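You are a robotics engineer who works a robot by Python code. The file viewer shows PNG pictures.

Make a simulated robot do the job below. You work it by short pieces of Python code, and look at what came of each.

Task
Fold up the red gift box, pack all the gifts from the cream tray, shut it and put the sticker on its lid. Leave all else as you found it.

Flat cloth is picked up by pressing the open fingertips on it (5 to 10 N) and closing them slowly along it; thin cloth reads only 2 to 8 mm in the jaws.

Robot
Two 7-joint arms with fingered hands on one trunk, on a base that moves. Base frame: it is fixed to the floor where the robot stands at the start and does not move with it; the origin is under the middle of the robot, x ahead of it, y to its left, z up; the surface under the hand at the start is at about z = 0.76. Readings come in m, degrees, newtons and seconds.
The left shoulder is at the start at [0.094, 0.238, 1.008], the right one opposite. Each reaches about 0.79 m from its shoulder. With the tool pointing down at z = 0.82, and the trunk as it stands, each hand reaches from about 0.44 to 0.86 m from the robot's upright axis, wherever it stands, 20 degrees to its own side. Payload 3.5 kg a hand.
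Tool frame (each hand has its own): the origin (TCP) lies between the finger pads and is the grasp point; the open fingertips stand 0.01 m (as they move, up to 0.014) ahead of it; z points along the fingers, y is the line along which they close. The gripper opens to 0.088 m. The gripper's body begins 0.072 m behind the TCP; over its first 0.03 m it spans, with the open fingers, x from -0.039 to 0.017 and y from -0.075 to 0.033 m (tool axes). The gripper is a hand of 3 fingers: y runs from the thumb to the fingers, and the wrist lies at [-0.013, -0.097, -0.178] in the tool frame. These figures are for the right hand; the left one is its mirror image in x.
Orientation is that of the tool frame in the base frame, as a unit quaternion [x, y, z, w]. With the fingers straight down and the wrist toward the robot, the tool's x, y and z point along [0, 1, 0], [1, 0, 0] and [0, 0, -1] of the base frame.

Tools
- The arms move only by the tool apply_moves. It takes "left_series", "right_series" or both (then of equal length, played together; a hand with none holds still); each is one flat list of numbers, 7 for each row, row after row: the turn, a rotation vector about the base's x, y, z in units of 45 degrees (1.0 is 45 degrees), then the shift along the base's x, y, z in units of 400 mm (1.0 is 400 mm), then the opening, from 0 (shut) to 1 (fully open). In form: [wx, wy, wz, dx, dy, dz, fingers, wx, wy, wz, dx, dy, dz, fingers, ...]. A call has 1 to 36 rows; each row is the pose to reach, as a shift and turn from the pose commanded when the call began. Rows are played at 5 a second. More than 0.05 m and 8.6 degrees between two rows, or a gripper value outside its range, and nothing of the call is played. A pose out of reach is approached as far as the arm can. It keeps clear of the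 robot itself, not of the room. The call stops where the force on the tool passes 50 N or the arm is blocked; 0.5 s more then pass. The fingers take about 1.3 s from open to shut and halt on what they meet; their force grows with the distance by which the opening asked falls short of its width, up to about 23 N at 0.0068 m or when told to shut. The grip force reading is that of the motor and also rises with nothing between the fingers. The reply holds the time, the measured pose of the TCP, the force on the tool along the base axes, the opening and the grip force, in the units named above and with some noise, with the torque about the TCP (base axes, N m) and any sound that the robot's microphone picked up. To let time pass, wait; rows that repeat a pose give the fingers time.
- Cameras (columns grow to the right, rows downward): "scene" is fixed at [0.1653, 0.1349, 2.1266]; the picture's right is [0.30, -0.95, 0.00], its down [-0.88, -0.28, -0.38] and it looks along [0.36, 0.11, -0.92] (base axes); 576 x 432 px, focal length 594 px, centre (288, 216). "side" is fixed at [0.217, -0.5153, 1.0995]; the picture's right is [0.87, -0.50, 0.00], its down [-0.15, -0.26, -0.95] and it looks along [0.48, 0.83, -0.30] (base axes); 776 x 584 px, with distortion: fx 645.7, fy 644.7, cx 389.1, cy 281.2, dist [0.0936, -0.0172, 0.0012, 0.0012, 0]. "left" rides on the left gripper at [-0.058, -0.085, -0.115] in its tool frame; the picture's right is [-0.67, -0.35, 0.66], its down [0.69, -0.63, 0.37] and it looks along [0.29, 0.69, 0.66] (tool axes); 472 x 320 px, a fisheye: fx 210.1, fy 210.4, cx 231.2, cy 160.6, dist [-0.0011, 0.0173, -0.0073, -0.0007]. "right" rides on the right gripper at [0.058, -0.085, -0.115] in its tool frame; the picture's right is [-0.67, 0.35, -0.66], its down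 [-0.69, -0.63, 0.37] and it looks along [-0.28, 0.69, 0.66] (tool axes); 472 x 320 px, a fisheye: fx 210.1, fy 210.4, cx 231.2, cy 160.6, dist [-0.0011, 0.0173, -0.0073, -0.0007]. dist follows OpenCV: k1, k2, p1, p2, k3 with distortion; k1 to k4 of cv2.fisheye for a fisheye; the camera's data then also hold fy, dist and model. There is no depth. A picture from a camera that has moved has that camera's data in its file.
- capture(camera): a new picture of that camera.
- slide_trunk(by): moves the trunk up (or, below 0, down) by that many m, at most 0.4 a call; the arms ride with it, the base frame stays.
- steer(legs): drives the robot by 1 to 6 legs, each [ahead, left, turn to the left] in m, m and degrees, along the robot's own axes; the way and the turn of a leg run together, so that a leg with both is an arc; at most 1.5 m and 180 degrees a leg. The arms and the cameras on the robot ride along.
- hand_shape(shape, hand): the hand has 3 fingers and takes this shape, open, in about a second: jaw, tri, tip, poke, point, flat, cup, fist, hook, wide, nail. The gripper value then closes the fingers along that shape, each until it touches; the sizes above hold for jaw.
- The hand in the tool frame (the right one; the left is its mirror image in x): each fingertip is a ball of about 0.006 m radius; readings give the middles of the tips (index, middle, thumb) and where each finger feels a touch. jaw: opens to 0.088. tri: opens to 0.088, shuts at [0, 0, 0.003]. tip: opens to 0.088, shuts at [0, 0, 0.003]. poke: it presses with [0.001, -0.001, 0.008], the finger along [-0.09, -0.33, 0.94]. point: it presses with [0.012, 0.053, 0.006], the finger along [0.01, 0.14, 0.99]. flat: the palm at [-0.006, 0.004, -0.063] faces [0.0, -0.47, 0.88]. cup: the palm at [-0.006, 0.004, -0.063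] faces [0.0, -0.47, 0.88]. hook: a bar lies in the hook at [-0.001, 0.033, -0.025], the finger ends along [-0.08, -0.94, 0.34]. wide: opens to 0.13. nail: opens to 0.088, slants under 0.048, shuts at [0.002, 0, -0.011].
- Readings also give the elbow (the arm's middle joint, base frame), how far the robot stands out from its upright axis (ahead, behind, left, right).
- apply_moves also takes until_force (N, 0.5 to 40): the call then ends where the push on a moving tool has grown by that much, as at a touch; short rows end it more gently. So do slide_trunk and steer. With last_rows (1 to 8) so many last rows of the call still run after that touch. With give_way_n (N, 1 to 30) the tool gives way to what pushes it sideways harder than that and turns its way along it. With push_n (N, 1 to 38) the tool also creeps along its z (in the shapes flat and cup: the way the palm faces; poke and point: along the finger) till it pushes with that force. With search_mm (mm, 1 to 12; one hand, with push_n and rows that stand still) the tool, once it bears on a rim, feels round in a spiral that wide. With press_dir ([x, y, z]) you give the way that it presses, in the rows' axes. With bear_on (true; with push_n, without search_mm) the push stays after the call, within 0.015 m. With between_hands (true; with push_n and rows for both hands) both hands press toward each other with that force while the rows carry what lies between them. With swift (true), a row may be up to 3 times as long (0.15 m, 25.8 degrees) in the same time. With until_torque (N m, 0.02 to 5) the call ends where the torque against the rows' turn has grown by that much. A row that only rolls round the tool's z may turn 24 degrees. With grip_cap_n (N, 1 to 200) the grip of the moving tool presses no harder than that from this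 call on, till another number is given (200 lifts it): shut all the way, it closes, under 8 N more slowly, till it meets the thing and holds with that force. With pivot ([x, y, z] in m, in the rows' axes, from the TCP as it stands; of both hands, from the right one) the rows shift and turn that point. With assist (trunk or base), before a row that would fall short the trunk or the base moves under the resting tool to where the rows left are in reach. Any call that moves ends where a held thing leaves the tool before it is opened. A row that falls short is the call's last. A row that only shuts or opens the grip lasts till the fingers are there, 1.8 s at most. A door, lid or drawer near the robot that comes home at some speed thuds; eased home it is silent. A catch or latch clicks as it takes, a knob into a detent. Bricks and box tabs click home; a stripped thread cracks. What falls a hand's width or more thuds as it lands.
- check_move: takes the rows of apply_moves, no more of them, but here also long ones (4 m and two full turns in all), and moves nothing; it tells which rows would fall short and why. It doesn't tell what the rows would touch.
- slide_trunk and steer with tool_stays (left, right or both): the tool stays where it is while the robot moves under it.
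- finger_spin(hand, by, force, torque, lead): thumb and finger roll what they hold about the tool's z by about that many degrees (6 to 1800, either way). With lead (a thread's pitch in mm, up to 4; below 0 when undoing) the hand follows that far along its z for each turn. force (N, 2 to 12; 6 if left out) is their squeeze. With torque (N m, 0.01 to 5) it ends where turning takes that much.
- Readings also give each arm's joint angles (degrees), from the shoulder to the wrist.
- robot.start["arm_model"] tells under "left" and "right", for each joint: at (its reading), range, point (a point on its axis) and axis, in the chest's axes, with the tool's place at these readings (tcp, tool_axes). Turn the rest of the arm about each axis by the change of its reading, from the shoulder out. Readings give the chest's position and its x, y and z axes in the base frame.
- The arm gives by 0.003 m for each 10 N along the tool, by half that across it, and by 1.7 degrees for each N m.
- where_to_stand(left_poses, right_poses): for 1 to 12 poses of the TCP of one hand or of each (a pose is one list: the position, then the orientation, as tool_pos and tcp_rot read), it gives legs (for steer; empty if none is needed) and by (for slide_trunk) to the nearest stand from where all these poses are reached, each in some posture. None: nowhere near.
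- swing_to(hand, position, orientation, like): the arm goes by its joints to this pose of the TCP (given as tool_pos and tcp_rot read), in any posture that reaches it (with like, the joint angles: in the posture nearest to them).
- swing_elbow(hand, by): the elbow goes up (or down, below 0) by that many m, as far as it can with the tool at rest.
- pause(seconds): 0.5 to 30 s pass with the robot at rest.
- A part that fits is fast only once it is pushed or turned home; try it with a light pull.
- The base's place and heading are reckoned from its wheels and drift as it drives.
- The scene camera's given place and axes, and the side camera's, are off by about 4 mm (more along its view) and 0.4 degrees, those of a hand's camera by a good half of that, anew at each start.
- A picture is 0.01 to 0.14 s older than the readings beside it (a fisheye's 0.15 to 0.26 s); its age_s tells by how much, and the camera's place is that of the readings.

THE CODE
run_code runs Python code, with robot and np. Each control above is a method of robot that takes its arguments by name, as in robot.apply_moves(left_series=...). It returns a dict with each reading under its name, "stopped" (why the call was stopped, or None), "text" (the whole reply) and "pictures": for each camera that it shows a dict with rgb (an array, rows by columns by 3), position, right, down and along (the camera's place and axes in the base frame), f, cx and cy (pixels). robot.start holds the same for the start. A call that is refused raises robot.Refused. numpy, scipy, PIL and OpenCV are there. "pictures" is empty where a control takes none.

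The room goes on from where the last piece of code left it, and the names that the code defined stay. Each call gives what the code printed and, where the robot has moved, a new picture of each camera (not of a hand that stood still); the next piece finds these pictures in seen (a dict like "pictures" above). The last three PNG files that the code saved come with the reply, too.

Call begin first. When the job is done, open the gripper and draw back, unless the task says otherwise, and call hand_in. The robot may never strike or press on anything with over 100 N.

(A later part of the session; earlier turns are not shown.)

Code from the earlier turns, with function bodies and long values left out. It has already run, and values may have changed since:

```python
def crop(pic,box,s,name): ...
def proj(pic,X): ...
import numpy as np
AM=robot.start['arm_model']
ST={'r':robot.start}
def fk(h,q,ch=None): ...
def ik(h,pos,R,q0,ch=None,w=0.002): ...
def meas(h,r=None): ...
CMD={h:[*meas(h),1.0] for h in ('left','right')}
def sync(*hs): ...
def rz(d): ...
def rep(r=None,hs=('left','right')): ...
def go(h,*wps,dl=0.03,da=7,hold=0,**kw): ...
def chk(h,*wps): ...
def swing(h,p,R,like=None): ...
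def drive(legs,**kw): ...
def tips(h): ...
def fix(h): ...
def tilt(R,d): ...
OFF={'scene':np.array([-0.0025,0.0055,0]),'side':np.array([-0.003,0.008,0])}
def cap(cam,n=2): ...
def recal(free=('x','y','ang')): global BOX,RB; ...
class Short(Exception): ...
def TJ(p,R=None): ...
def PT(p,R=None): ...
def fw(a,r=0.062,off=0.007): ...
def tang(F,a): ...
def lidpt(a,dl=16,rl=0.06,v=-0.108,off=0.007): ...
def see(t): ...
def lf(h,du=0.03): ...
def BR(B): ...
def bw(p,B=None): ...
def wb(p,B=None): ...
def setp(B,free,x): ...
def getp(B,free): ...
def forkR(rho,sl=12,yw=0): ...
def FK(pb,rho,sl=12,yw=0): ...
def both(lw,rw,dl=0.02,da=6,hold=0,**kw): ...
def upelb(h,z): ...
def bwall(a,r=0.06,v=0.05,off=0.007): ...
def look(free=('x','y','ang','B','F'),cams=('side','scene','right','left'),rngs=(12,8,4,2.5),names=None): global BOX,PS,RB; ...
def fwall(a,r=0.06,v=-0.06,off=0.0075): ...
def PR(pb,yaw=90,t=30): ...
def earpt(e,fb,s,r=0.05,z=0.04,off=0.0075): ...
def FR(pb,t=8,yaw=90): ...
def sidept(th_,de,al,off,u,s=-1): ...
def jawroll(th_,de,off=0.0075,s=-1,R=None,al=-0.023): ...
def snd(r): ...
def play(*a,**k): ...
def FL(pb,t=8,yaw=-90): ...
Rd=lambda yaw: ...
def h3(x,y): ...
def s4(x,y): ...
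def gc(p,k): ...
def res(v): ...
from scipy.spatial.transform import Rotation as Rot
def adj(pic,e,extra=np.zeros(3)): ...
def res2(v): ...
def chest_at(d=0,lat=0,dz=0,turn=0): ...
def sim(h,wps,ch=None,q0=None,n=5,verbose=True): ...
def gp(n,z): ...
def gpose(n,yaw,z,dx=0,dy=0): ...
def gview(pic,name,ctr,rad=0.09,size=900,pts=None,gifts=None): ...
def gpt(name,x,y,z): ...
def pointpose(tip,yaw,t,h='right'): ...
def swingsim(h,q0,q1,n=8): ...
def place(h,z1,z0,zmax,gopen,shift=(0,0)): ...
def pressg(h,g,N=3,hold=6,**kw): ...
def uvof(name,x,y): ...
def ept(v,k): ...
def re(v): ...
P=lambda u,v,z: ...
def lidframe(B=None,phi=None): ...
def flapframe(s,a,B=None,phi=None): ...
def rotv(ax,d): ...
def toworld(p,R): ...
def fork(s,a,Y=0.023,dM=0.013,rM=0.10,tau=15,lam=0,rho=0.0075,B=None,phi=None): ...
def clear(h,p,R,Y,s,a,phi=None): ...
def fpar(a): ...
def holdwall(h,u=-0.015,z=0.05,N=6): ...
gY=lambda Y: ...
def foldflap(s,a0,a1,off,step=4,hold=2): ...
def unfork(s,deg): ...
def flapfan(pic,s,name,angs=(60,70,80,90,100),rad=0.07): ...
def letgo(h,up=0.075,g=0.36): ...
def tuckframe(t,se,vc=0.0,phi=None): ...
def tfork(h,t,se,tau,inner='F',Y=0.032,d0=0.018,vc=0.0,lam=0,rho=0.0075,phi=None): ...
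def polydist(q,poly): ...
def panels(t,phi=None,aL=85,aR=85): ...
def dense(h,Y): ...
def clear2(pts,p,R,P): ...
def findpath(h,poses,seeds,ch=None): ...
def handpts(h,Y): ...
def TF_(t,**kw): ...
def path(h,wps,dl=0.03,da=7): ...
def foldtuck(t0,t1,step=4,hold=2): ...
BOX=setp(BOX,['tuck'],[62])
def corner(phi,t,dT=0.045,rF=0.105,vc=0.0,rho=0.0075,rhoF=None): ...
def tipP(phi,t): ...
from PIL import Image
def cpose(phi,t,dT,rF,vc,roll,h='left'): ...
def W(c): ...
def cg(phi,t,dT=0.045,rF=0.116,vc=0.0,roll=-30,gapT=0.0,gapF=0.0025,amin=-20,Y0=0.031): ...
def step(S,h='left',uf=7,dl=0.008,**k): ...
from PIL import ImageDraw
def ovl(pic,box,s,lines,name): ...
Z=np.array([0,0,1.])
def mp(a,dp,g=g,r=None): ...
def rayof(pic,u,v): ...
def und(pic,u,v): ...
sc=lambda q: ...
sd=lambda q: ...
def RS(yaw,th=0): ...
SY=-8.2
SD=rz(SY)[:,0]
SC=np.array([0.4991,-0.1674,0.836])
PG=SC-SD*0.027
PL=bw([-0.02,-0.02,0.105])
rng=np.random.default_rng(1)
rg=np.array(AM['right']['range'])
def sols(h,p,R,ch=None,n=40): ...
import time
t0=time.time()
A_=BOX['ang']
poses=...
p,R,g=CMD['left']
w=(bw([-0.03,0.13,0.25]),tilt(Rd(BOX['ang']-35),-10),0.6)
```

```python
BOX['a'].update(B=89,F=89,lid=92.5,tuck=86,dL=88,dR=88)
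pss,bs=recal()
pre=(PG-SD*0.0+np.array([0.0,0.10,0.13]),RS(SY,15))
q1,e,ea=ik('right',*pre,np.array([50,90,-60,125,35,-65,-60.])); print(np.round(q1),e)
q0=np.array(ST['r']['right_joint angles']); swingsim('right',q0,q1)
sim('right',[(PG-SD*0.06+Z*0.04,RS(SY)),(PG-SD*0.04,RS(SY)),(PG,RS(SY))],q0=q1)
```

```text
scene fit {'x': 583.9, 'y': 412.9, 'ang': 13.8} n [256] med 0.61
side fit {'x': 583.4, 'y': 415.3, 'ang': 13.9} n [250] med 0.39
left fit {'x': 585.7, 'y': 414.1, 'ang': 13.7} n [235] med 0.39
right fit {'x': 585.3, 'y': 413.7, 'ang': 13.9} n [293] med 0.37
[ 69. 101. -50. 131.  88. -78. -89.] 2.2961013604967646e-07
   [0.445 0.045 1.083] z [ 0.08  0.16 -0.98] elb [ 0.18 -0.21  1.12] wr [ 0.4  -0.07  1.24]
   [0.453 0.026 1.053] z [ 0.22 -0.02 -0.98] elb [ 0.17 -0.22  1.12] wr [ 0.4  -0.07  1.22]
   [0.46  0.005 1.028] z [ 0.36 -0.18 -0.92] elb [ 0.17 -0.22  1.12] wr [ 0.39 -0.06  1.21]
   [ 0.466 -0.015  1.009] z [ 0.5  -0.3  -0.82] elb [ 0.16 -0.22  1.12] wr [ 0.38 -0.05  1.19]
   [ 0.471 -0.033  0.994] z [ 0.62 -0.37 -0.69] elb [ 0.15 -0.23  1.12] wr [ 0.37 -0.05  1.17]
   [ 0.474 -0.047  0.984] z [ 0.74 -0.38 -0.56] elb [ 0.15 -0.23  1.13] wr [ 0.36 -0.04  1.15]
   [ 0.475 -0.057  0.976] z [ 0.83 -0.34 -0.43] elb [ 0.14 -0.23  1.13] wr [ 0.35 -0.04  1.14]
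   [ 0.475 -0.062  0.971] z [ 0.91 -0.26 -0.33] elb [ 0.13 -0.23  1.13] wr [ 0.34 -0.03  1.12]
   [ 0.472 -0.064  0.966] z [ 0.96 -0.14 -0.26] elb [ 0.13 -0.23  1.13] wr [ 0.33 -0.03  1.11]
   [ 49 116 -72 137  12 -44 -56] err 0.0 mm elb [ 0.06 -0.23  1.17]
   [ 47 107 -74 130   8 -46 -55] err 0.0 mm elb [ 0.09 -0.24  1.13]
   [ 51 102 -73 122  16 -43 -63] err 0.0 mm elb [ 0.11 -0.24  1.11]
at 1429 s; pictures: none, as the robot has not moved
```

```python
OFF['scene']=OFF['scene']+np.array([0.0016,0.001,0]); OFF['side']=OFF['side']+np.array([0.0021,-0.0014,0])
BOX['c']=np.array([0.5855,0.4139,0.761]); BOX['ang']=13.8
swing('right',pre[0],pre[1],like=[69,101,-50,131,88,-78,-89]); sync('right'); rep(hs=['right'])
wA=(PG-SD*0.045+Z*0.045,RS(SY),0.35); wB=(PG-SD*0.035,RS(SY),0.35); wC=(PG,RS(SY),0.35)
print(chk('right',wA,wB,wC))
sim('right',[w[:2] for w in (wA,wB,wC)])
```

```text
R [0.4714, -0.0636, 0.9656] F [0.1, -0.4, -1.1] op 0.0543 g 0.1 elb [0.12, -0.23, 1.13] q [62, 100, -44, 132, 87, -78, -90]
every row is in reach
right fingertips at the last pose, as now bent (base frame): [[0.477, -0.169, 0.803], [0.478, -0.155, 0.804], [0.476, -0.164, 0.869]]
   [ 41 114 -63 133  16 -43 -59] err 0.0 mm elb [ 0.07 -0.23  1.16]
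   [ 39 105 -65 128  10 -45 -57] err 0.0 mm elb [ 0.09 -0.24  1.12]
   [ 44 101 -64 121  17 -43 -66] err 0.0 mm elb [ 0.1  -0.24  1.11]
at 1431 s; pictures: scene, right, side
```

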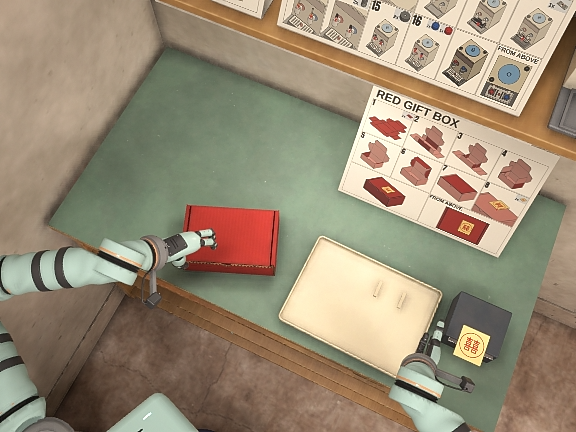

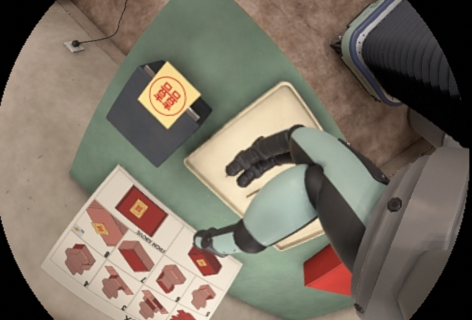

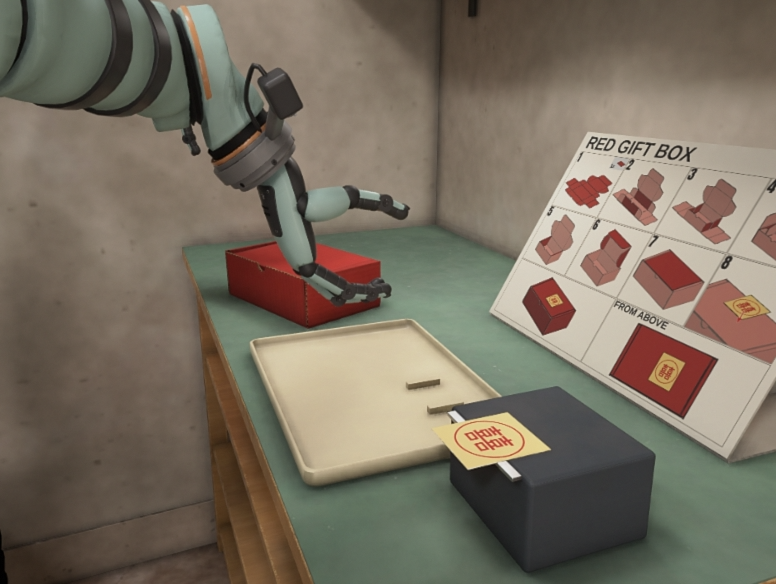

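```python
P1=cap('right',2)
go('right',wA,dl=0.02,da=4,hold=1); P2=cap('right',2); rep(hs=['right'])
go('right',wB,dl=0.012,hold=1); fix('right'); rep(hs=['right']); P3=cap('right',3); ps=cap('side',3)
print(np.round(tips('right'),4))
crop(P2,(110,60,330,280),4.5,'/tmp/a.png'); crop(P3,(110,100,330,320),4.5,'/tmp/b.png'); crop(ps,(250,330,600,560),3,'/tmp/c.png')
```

```text
R [0.4277, -0.1559, 0.8811] F [0.1, 0.0, 0.3] op 0.032 g 0.0 elb [0.07, -0.23, 1.17] q [38, 115, -60, 134, 15, -42, -57]
  | right joints allow a turn about the tool's z of: [20.0, -210.0]
R [0.4372, -0.16, 0.8353] F [-0.5, -0.1, 0.9] op 0.0324 g 0.0 elb [0.08, -0.24, 1.13] q [36, 106, -61, 128, 10, -44, -56]
  | right joints allow a turn about the tool's z of: [20.0, -220.0]
[[ 0.44   -0.166   0.8146]
 [ 0.4411 -0.1515  0.8132]
 [ 0.4399 -0.1606  0.8574]]
at 1434 s; pictures: scene, right, side, a.png, b.png, c.png
```

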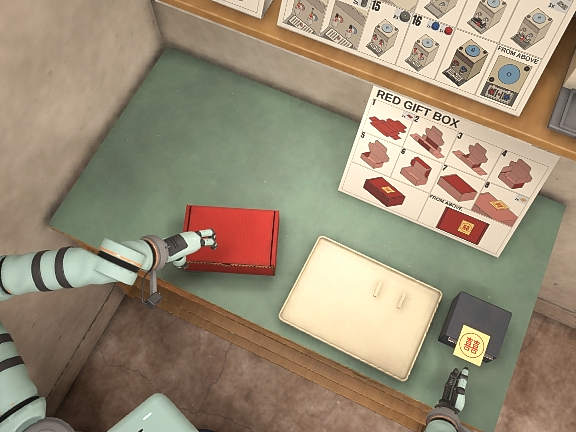

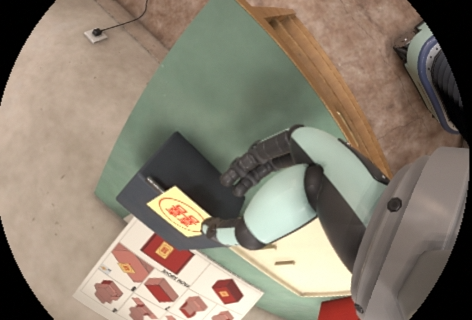

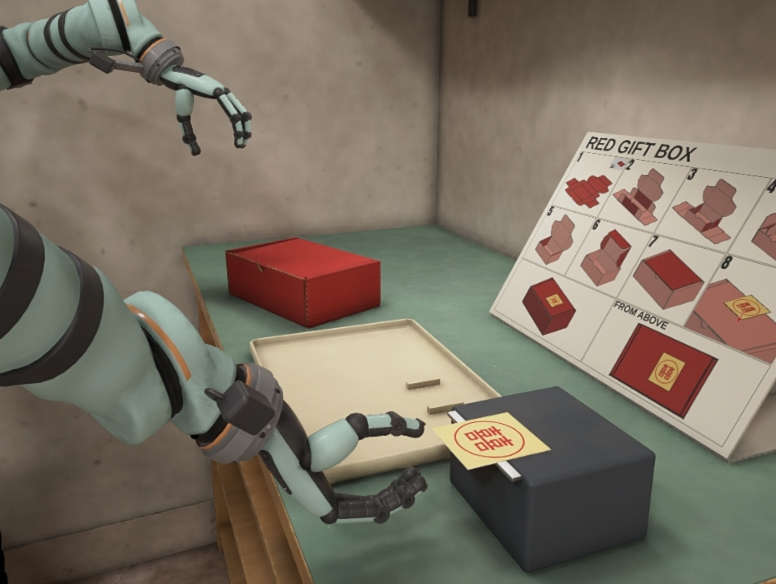

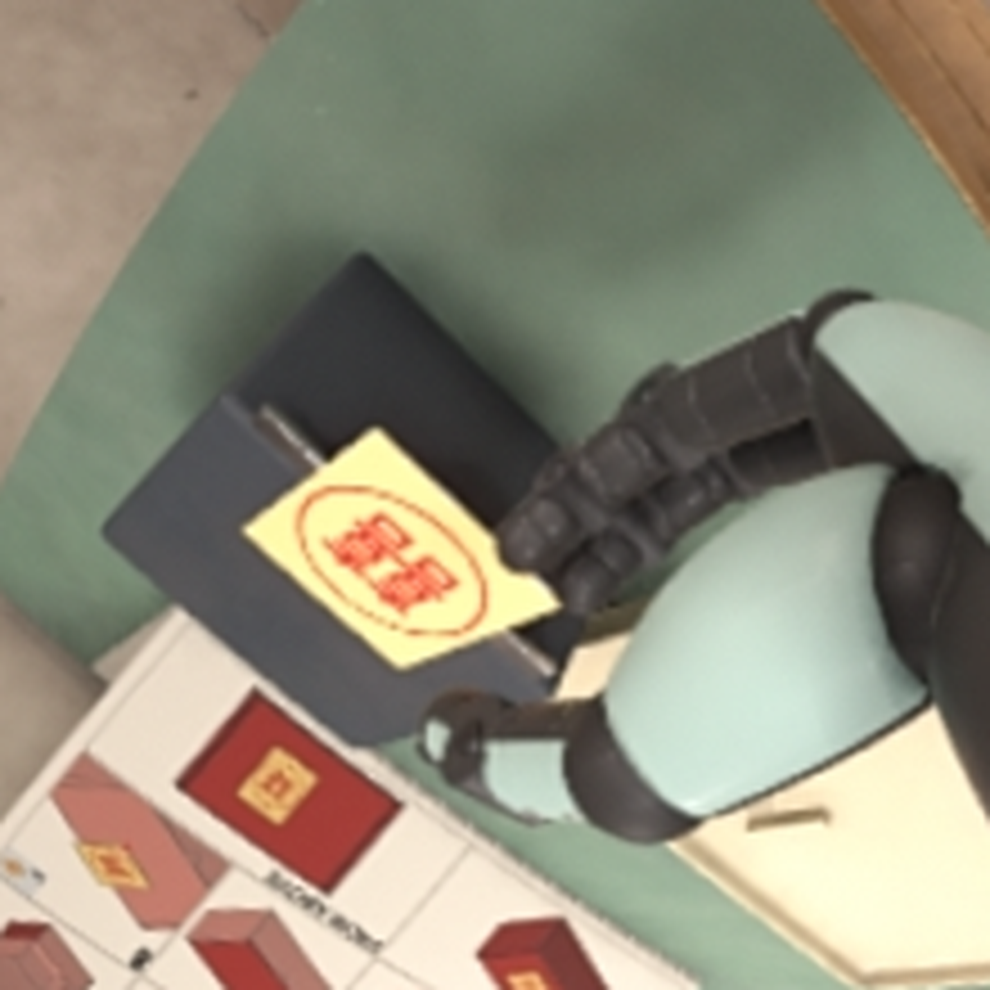

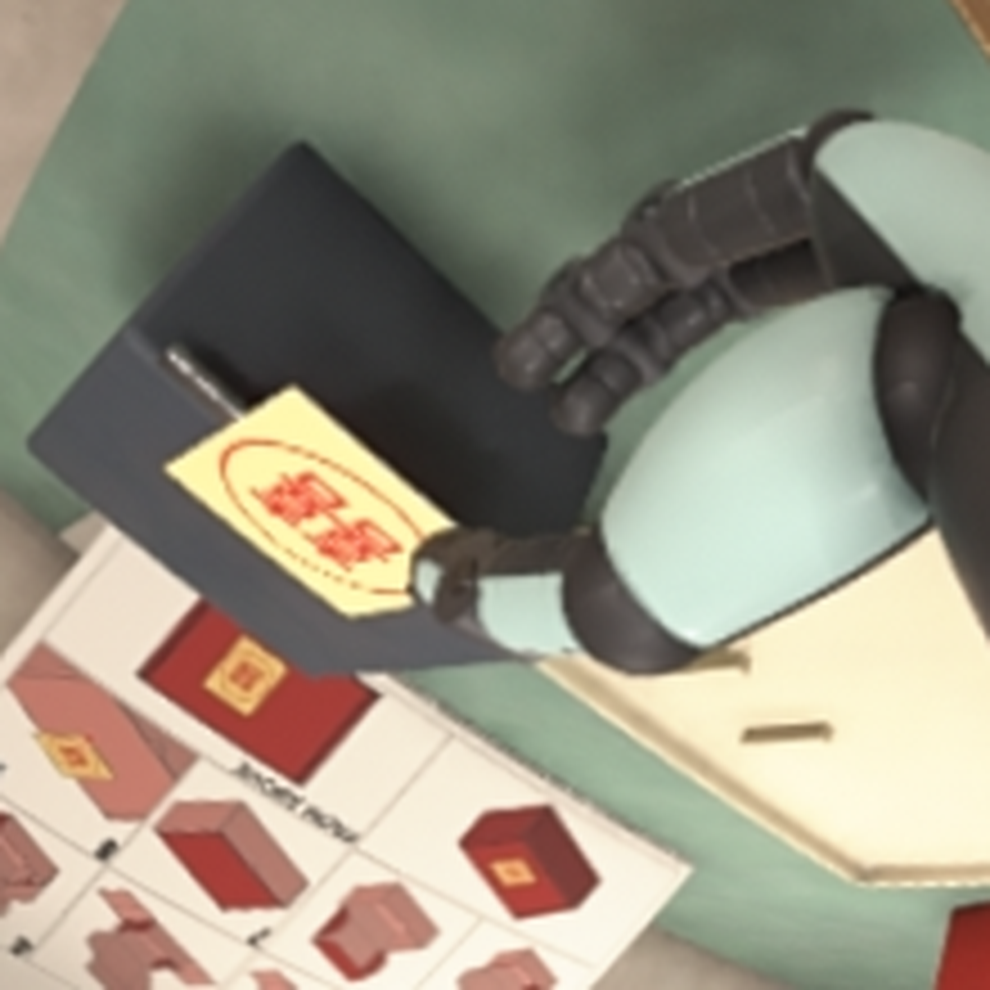

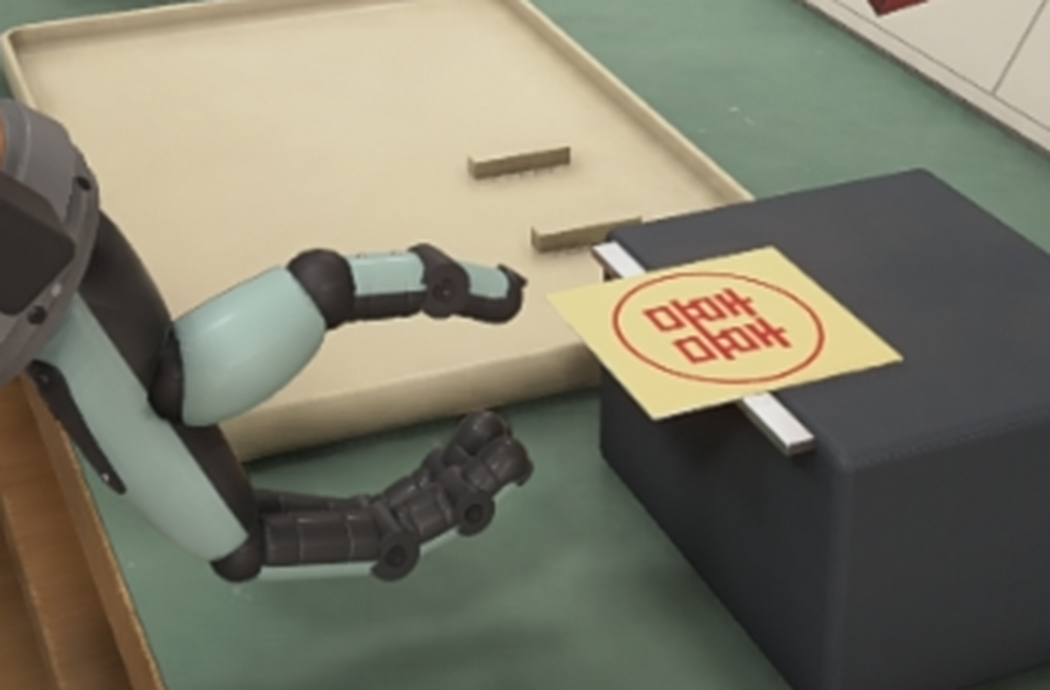

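```python
from scipy.optimize import least_squares
from scipy import ndimage as ndi
SL,SW=0.070,0.060
def scorn(c,R): return [c+R@np.array([a*SL/2,b*SW/2,0]) for a,b in ((-1,1),(-1,-1),(1,-1),(1,1))]
def yel(pic):
    im=pic['rgb'].astype(float); return im[...,1]
def sfit(pics,c,R,rngs=(5,3,1.5),fixtilt=False,thr=35):
    for rg_ in rngs:
        obs=[]
        for pic in pics:
            G=yel(pic); im=pic['rgb'].astype(float); C=scorn(c,R); ctr=np.ravel(proj(pic,c))[:2]
            for i in range(4):
                for f in np.linspace(0.08,0.92,14):
                    X=C[i]*(1-f)+C[(i+1)%4]*f; X2=X+(C[(i+1)%4]-C[i])*0.02
                    a=np.ravel(proj(pic,X))[:2]; t=np.ravel(proj(pic,X2))[:2]-a; t/=np.linalg.norm(t); n=np.array([t[1],-t[0]])
                    if n@(a-ctr)<0: n=-n
                    s=np.arange(-rg_-1.5,rg_+1.51,0.25); P=a[None]+s[:,None]*n
                    v=ndi.map_coordinates(G,[P[:,1],P[:,0]],order=1); dv=v[:-6]-v[6:]; k=len(dv)-1-np.argmax(dv[::-1]>=0.9*dv.max()); k=np.argmax(np.where(np.abs(np.arange(len(dv))-k)<5,dv,-1))
                    q=a+(s[k+3]-1.5)*n; col=[ndi.map_coordinates(im[...,j],[[q[1]],[q[0]]],order=1)[0] for j in range(3)]
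                    if dv[k]>thr and col[1]>col[2]+20 and col[1]>0.7*col[0] and col[0]>=col[1]-5: obs.append((pic,i,f,a+s[k+3]*n,n))
        def mk(x): return c+x[:3]/1000,Rot.from_rotvec(np.radians(x[3:6]*np.array([0,0,1] if fixtilt else [1,1,1]))).as_matrix()@R
        def res(x):
            C=scorn(*mk(x)); return np.array([(np.ravel(proj(p,C[i]*(1-f)+C[(i+1)%4]*f))[:2]-q)@n for p,i,f,q,n in obs]+list(x*0.003))
        o=least_squares(res,np.zeros(6),loss='soft_l1',f_scale=0.4); c,R=mk(o.x)
    print('sticker',np.round(c,4),'ypr',np.round(Rot.from_matrix(R).as_euler('ZYX',degrees=True),1),'n',len(obs),'med %.2f'%np.median(np.abs(o.fun)))
    return c,R
c1,R1=sfit([P1,P2,P3],SC,rz(SY)); c2,R2=sfit([ps,cap('scene',2)],SC,rz(SY))
for P in (P1,P2,P3,ps): sfit([P],c1,rz(SY),fixtilt=True)
def ovw(pic,box,s,pts,name):
    im=Image.fromarray(pic['rgb'].astype(np.uint8)).crop(box).resize((int((box[2]-box[0])*s),int((box[3]-box[1])*s)),Image.BICUBIC); d=ImageDraw.Draw(im)
    for X in pts:
        uv=np.ravel(proj(pic,X))[:2]; x=(uv[0]-box[0]+0.5)*s; y=(uv[1]-box[1]+0.5)*s; d.ellipse([x-3,y-3,x+3,y+3],fill='cyan')
    im.save(name)
ovw(ps,(370,390,570,530),5,list(tips('right'))+scorn(c1,R1),'/tmp/a.png')
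ovw(P3,(130,150,270,270),7,list(tips('right'))+scorn(c1,R1),'/tmp/b.png')
```

```text
sticker [ 0.5014 -0.1673  0.8381] ypr [-8.  -0.7 -0.3] n 155 med 0.26
sticker [ 0.501  -0.167   0.8347] ypr [-8.  -0.5  0.3] n 101 med 0.25
sticker [ 0.5003 -0.1673  0.8411] ypr [-7.4  0.   0. ] n 55 med 0.05
sticker [ 0.5003 -0.167   0.838 ] ypr [-8.1  0.   0. ] n 56 med 0.22
sticker [ 0.4987 -0.1672  0.8394] ypr [-8.  0.  0.] n 44 med 0.07
sticker [ 0.4979 -0.1702  0.8373] ypr [-7.6  0.   0. ] n 46 med 0.04
at 1434 s; pictures: a.png, b.png
```

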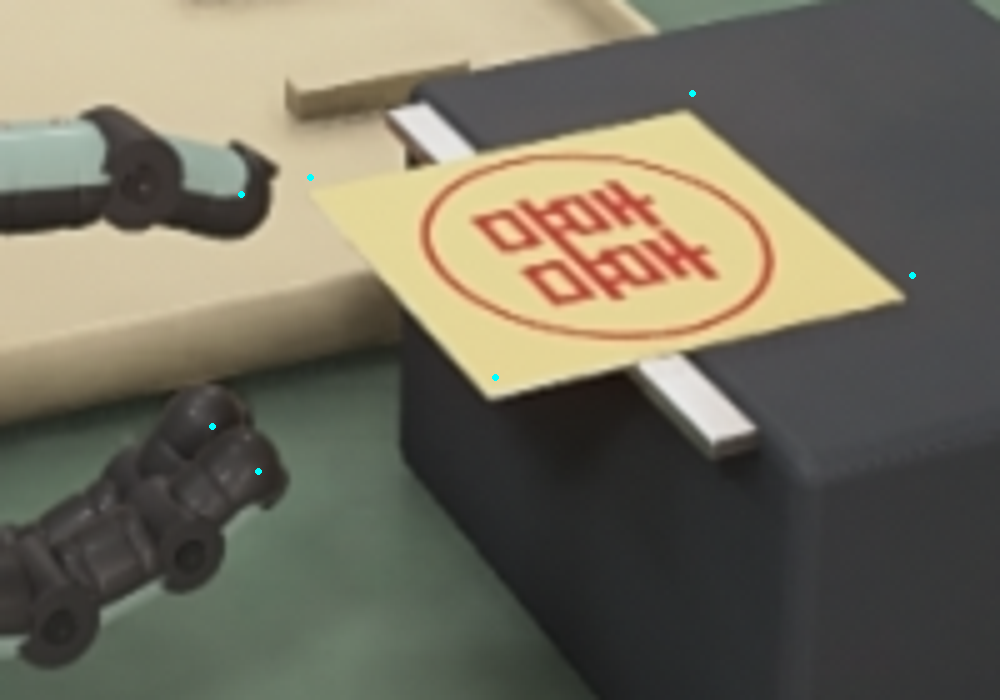

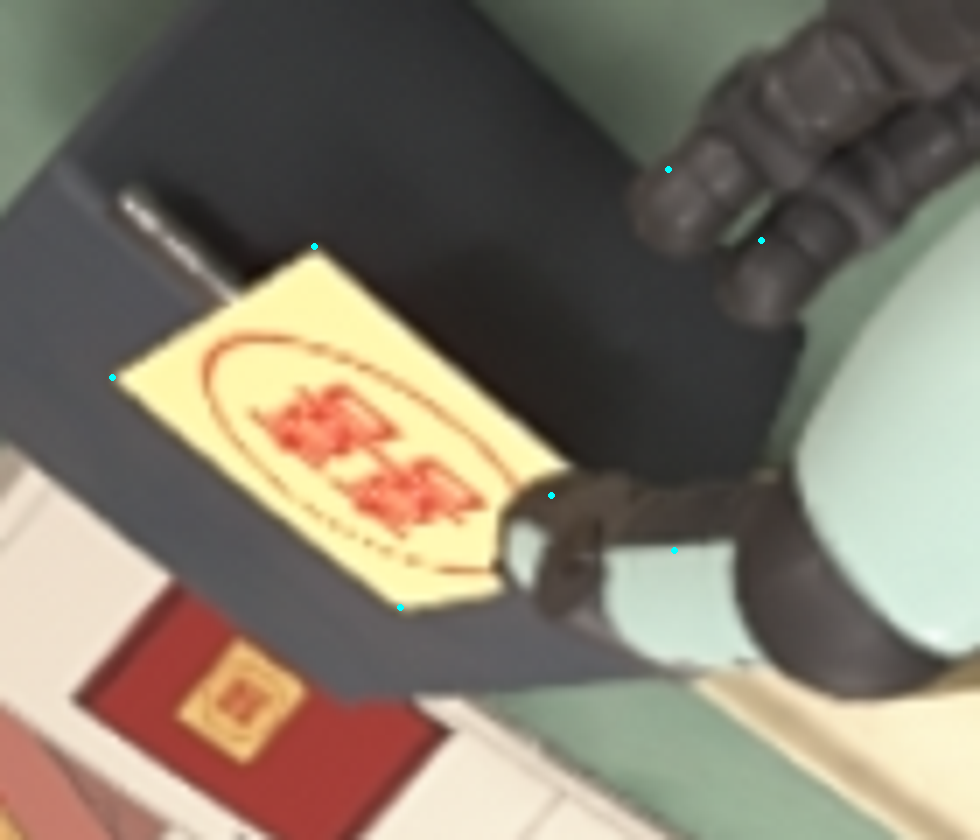

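```python
SY=-8.0; SD=rz(SY)[:,0]; SC=np.array([0.4997,-0.169,0.8358]); PG=SC-SD*0.026
r=go('right',(PG-SD*0.02,RS(SY),0.2),dl=0.008,hold=2); fix('right')
r=go('right',(PG,RS(SY),0.2),dl=0.004,until_force=2,hold=2); print(r['stopped']); rep(hs=['right']); print(PG,np.round(tips('right'),4))
ps=cap('side',3); ovw(ps,(370,390,570,530),5,[],'/tmp/a.png'); P4=cap('right',2); ovw(P4,(130,130,290,270),6,[],'/tmp/b.png')
```

```text
None
R [0.474, -0.1669, 0.8362] F [0.1, -0.2, 0.3] op 0.0165 g 0.1 elb [0.1, -0.24, 1.11] q [40, 102, -61, 121, 17, -41, -67]
  | left_mean force: [0.26, -0.57, -0.3]
  | right_mean force: [-0.05, -0.12, 0.19]
  | right joints allow a turn about the tool's z of: [20.0, -220.0]
[ 0.474  -0.1654  0.8358] [[ 0.4761 -0.1722  0.8212]
 [ 0.4786 -0.1583  0.8212]
 [ 0.4765 -0.1678  0.8514]]
at 1438 s; pictures: scene, right, side, a.png, b.png
```

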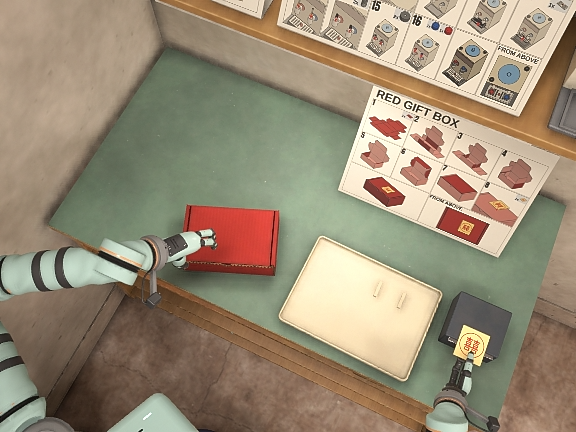

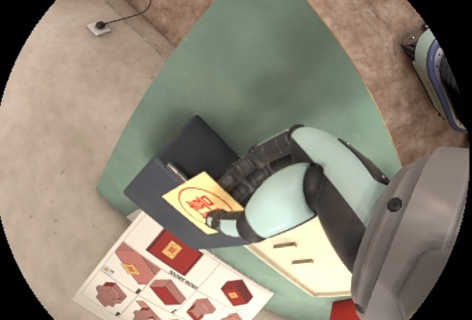

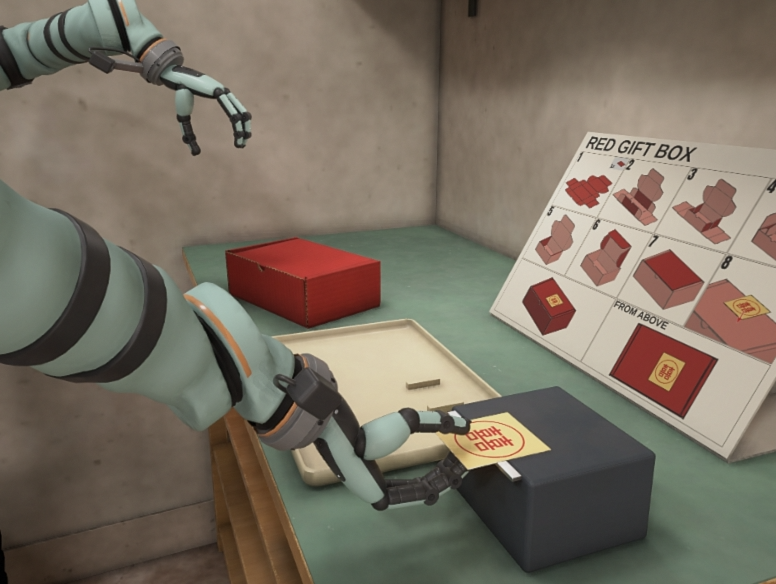

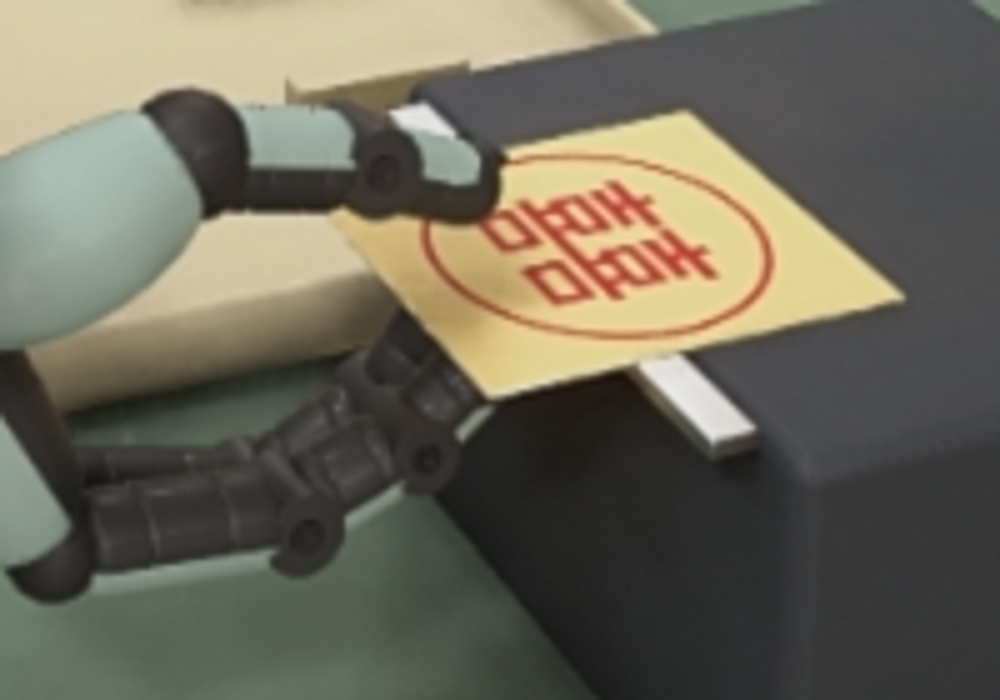

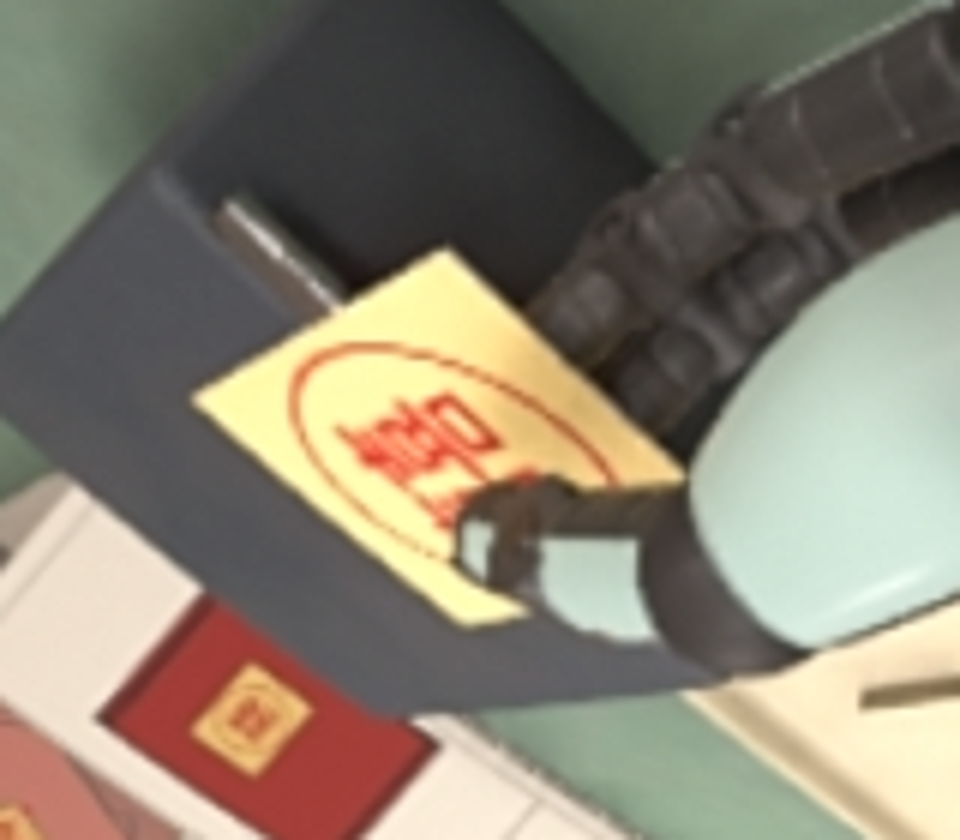

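```python
p,R,g=CMD['right']
r=go('right',(p,R,0.0),hold=6,grip_cap_n=12); rep(hs=['right']); print(np.round(tips('right'),4))
ps=cap('side',3); ovw(ps,(370,390,570,530),5,[],'/tmp/a.png'); P4=cap('right',2); ovw(P4,(130,130,290,270),6,[],'/tmp/b.png')
```

```text
R [0.4739, -0.1669, 0.8362] F [-0.4, 0.2, -0.1] op 0.0 g 12.3 elb [0.1, -0.24, 1.11] q [40, 102, -61, 121, 17, -41, -67]
  | left_mean force: [-0.18, 0.2, 0.1]
  | right_mean force: [0.02, -0.04, 0.11]
  | right_touch: [[0.0049, -0.0002, 0.0037], [-0.0097, 0.0012, 0.0028], [0.0003, 0.0002, 0.0029]]
  | right joints allow a turn about the tool's z of: [20.0, -220.0]
[[ 0.4762 -0.172   0.8334]
 [ 0.4779 -0.157   0.8311]
 [ 0.4757 -0.1674  0.8396]]
at 1440 s; pictures: scene, right, side, a.png, b.png
```

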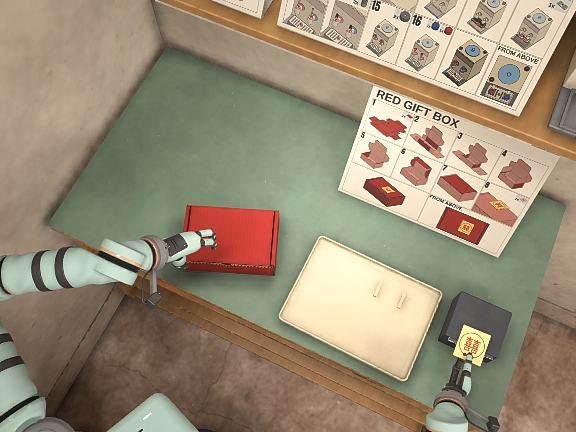

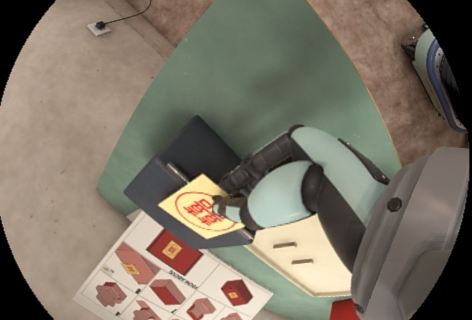

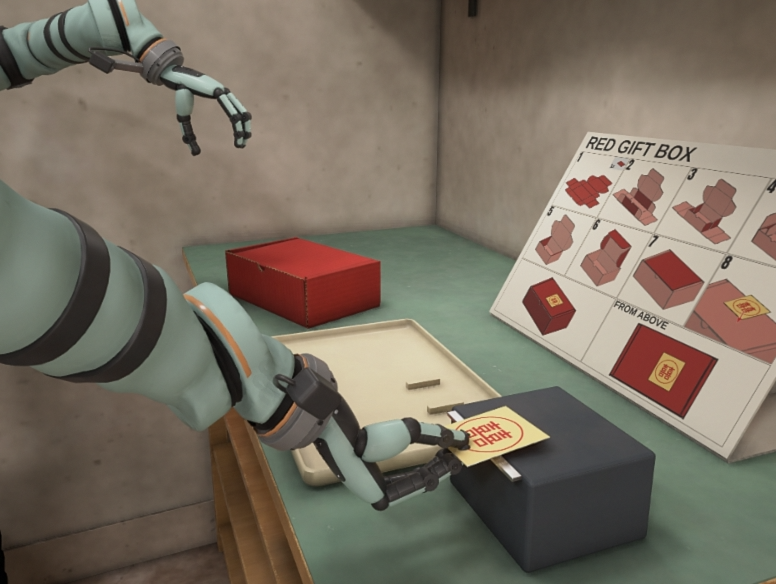

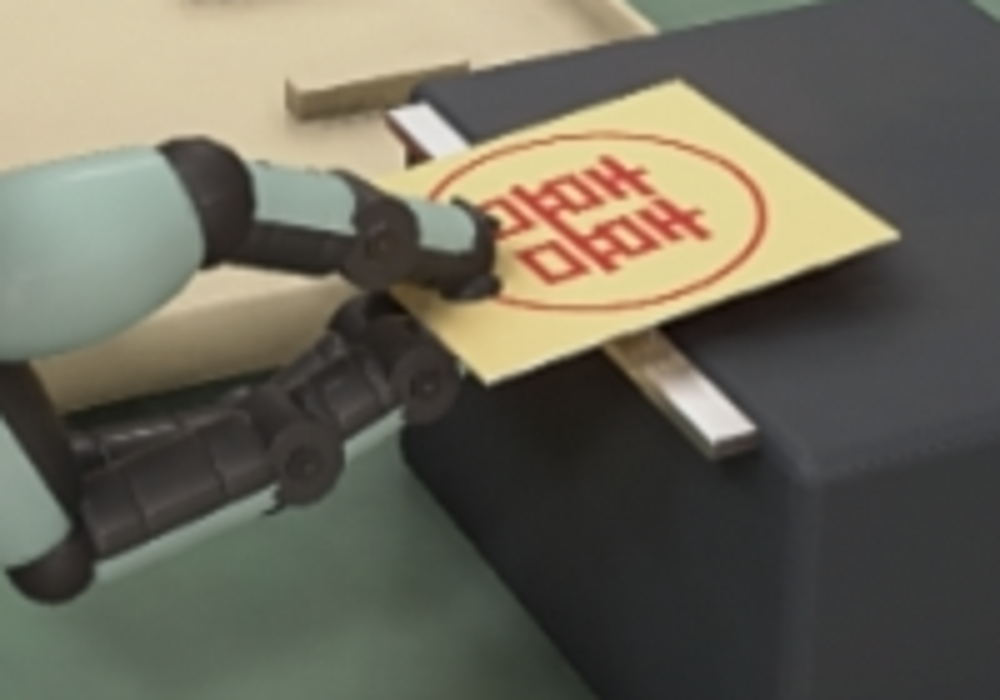

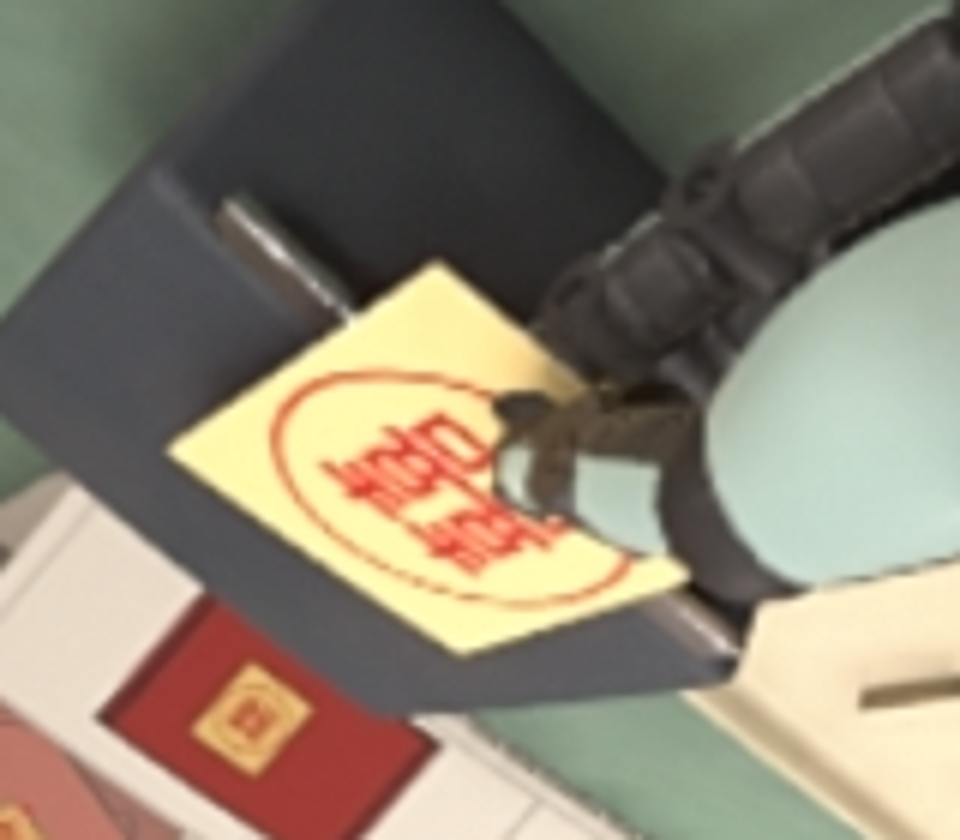

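```python
p,R,g=CMD['right']
r=go('right',(p+Z*0.012-SD*0.004,R,0.0),dl=0.003,until_force=3,hold=2); print(r['stopped']); rep(hs=['right'])
r=go('right',(p+Z*0.04-SD*0.008,R,0.0),dl=0.006,until_force=3,hold=2); print(r['stopped']); rep(hs=['right'])
def capR(n=2):
    P=cap('right',n); P=dict(P); P['position']=np.array(P['position'])+meas('right')[1]@np.array([0.0026,0.0024,-0.0014]); return P
ps=cap('side',3); P5=capR(); pc=cap('scene',2)
pm,Rm=meas('right')[:2]
cS,RS_=sfit([P5,ps,pc],pm+SD*0.026+Z*0.005,rz(SY)@Rot.from_euler('YX',[-5,-3],degrees=True).as_matrix(),rngs=(8,5,3,1.5))
print('in tool',np.round(Rm.T@(cS-pm),4))
ovw(ps,(370,330,570,500),5,scorn(cS,RS_),'/tmp/a.png'); ovw(P5,(130,130,290,270),6,scorn(cS,RS_),'/tmp/b.png')
```

```text
None
R [0.4721, -0.1654, 0.8478] F [-0.4, -0.3, 0.2] op 0.0 g 12.0 elb [0.09, -0.24, 1.12] q [41, 104, -60, 122, 19, -41, -67]
  | left_mean force: [0.0, 0.05, 0.34]
  | right_mean force: [0.11, -0.37, 0.24]
  | right_touch: [[0.0052, -0.0004, 0.0028], [-0.0101, 0.0011, 0.0036], [0.0006, 0.0, 0.0022]]
  | right joints allow a turn about the tool's z of: [20.0, -220.0]
None
R [0.4659, -0.1639, 0.8767] F [1.1, -0.4, 0.4] op 0.0 g 12.4 elb [0.09, -0.23, 1.14] q [42, 108, -59, 126, 24, -40, -69]
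  | left_mean force: [0.27, 0.75, -0.13]
  | right_mean force: [-0.12, -0.06, 0.26]
  | right_touch: [[0.0055, -0.0006, 0.0025], [-0.0101, 0.0013, 0.002], [0.0003, -0.0001, 0.0024]]
  | right joints allow a turn about the tool's z of: [20.0, -210.0]
sticker [ 0.4926 -0.1646  0.8783] ypr [-7.  -6.6 -4.4] n 132 med 0.27
in tool [-0.0029 -0.0017  0.0266]
at 1443 s; pictures: scene, right, side, a.png, b.png
```

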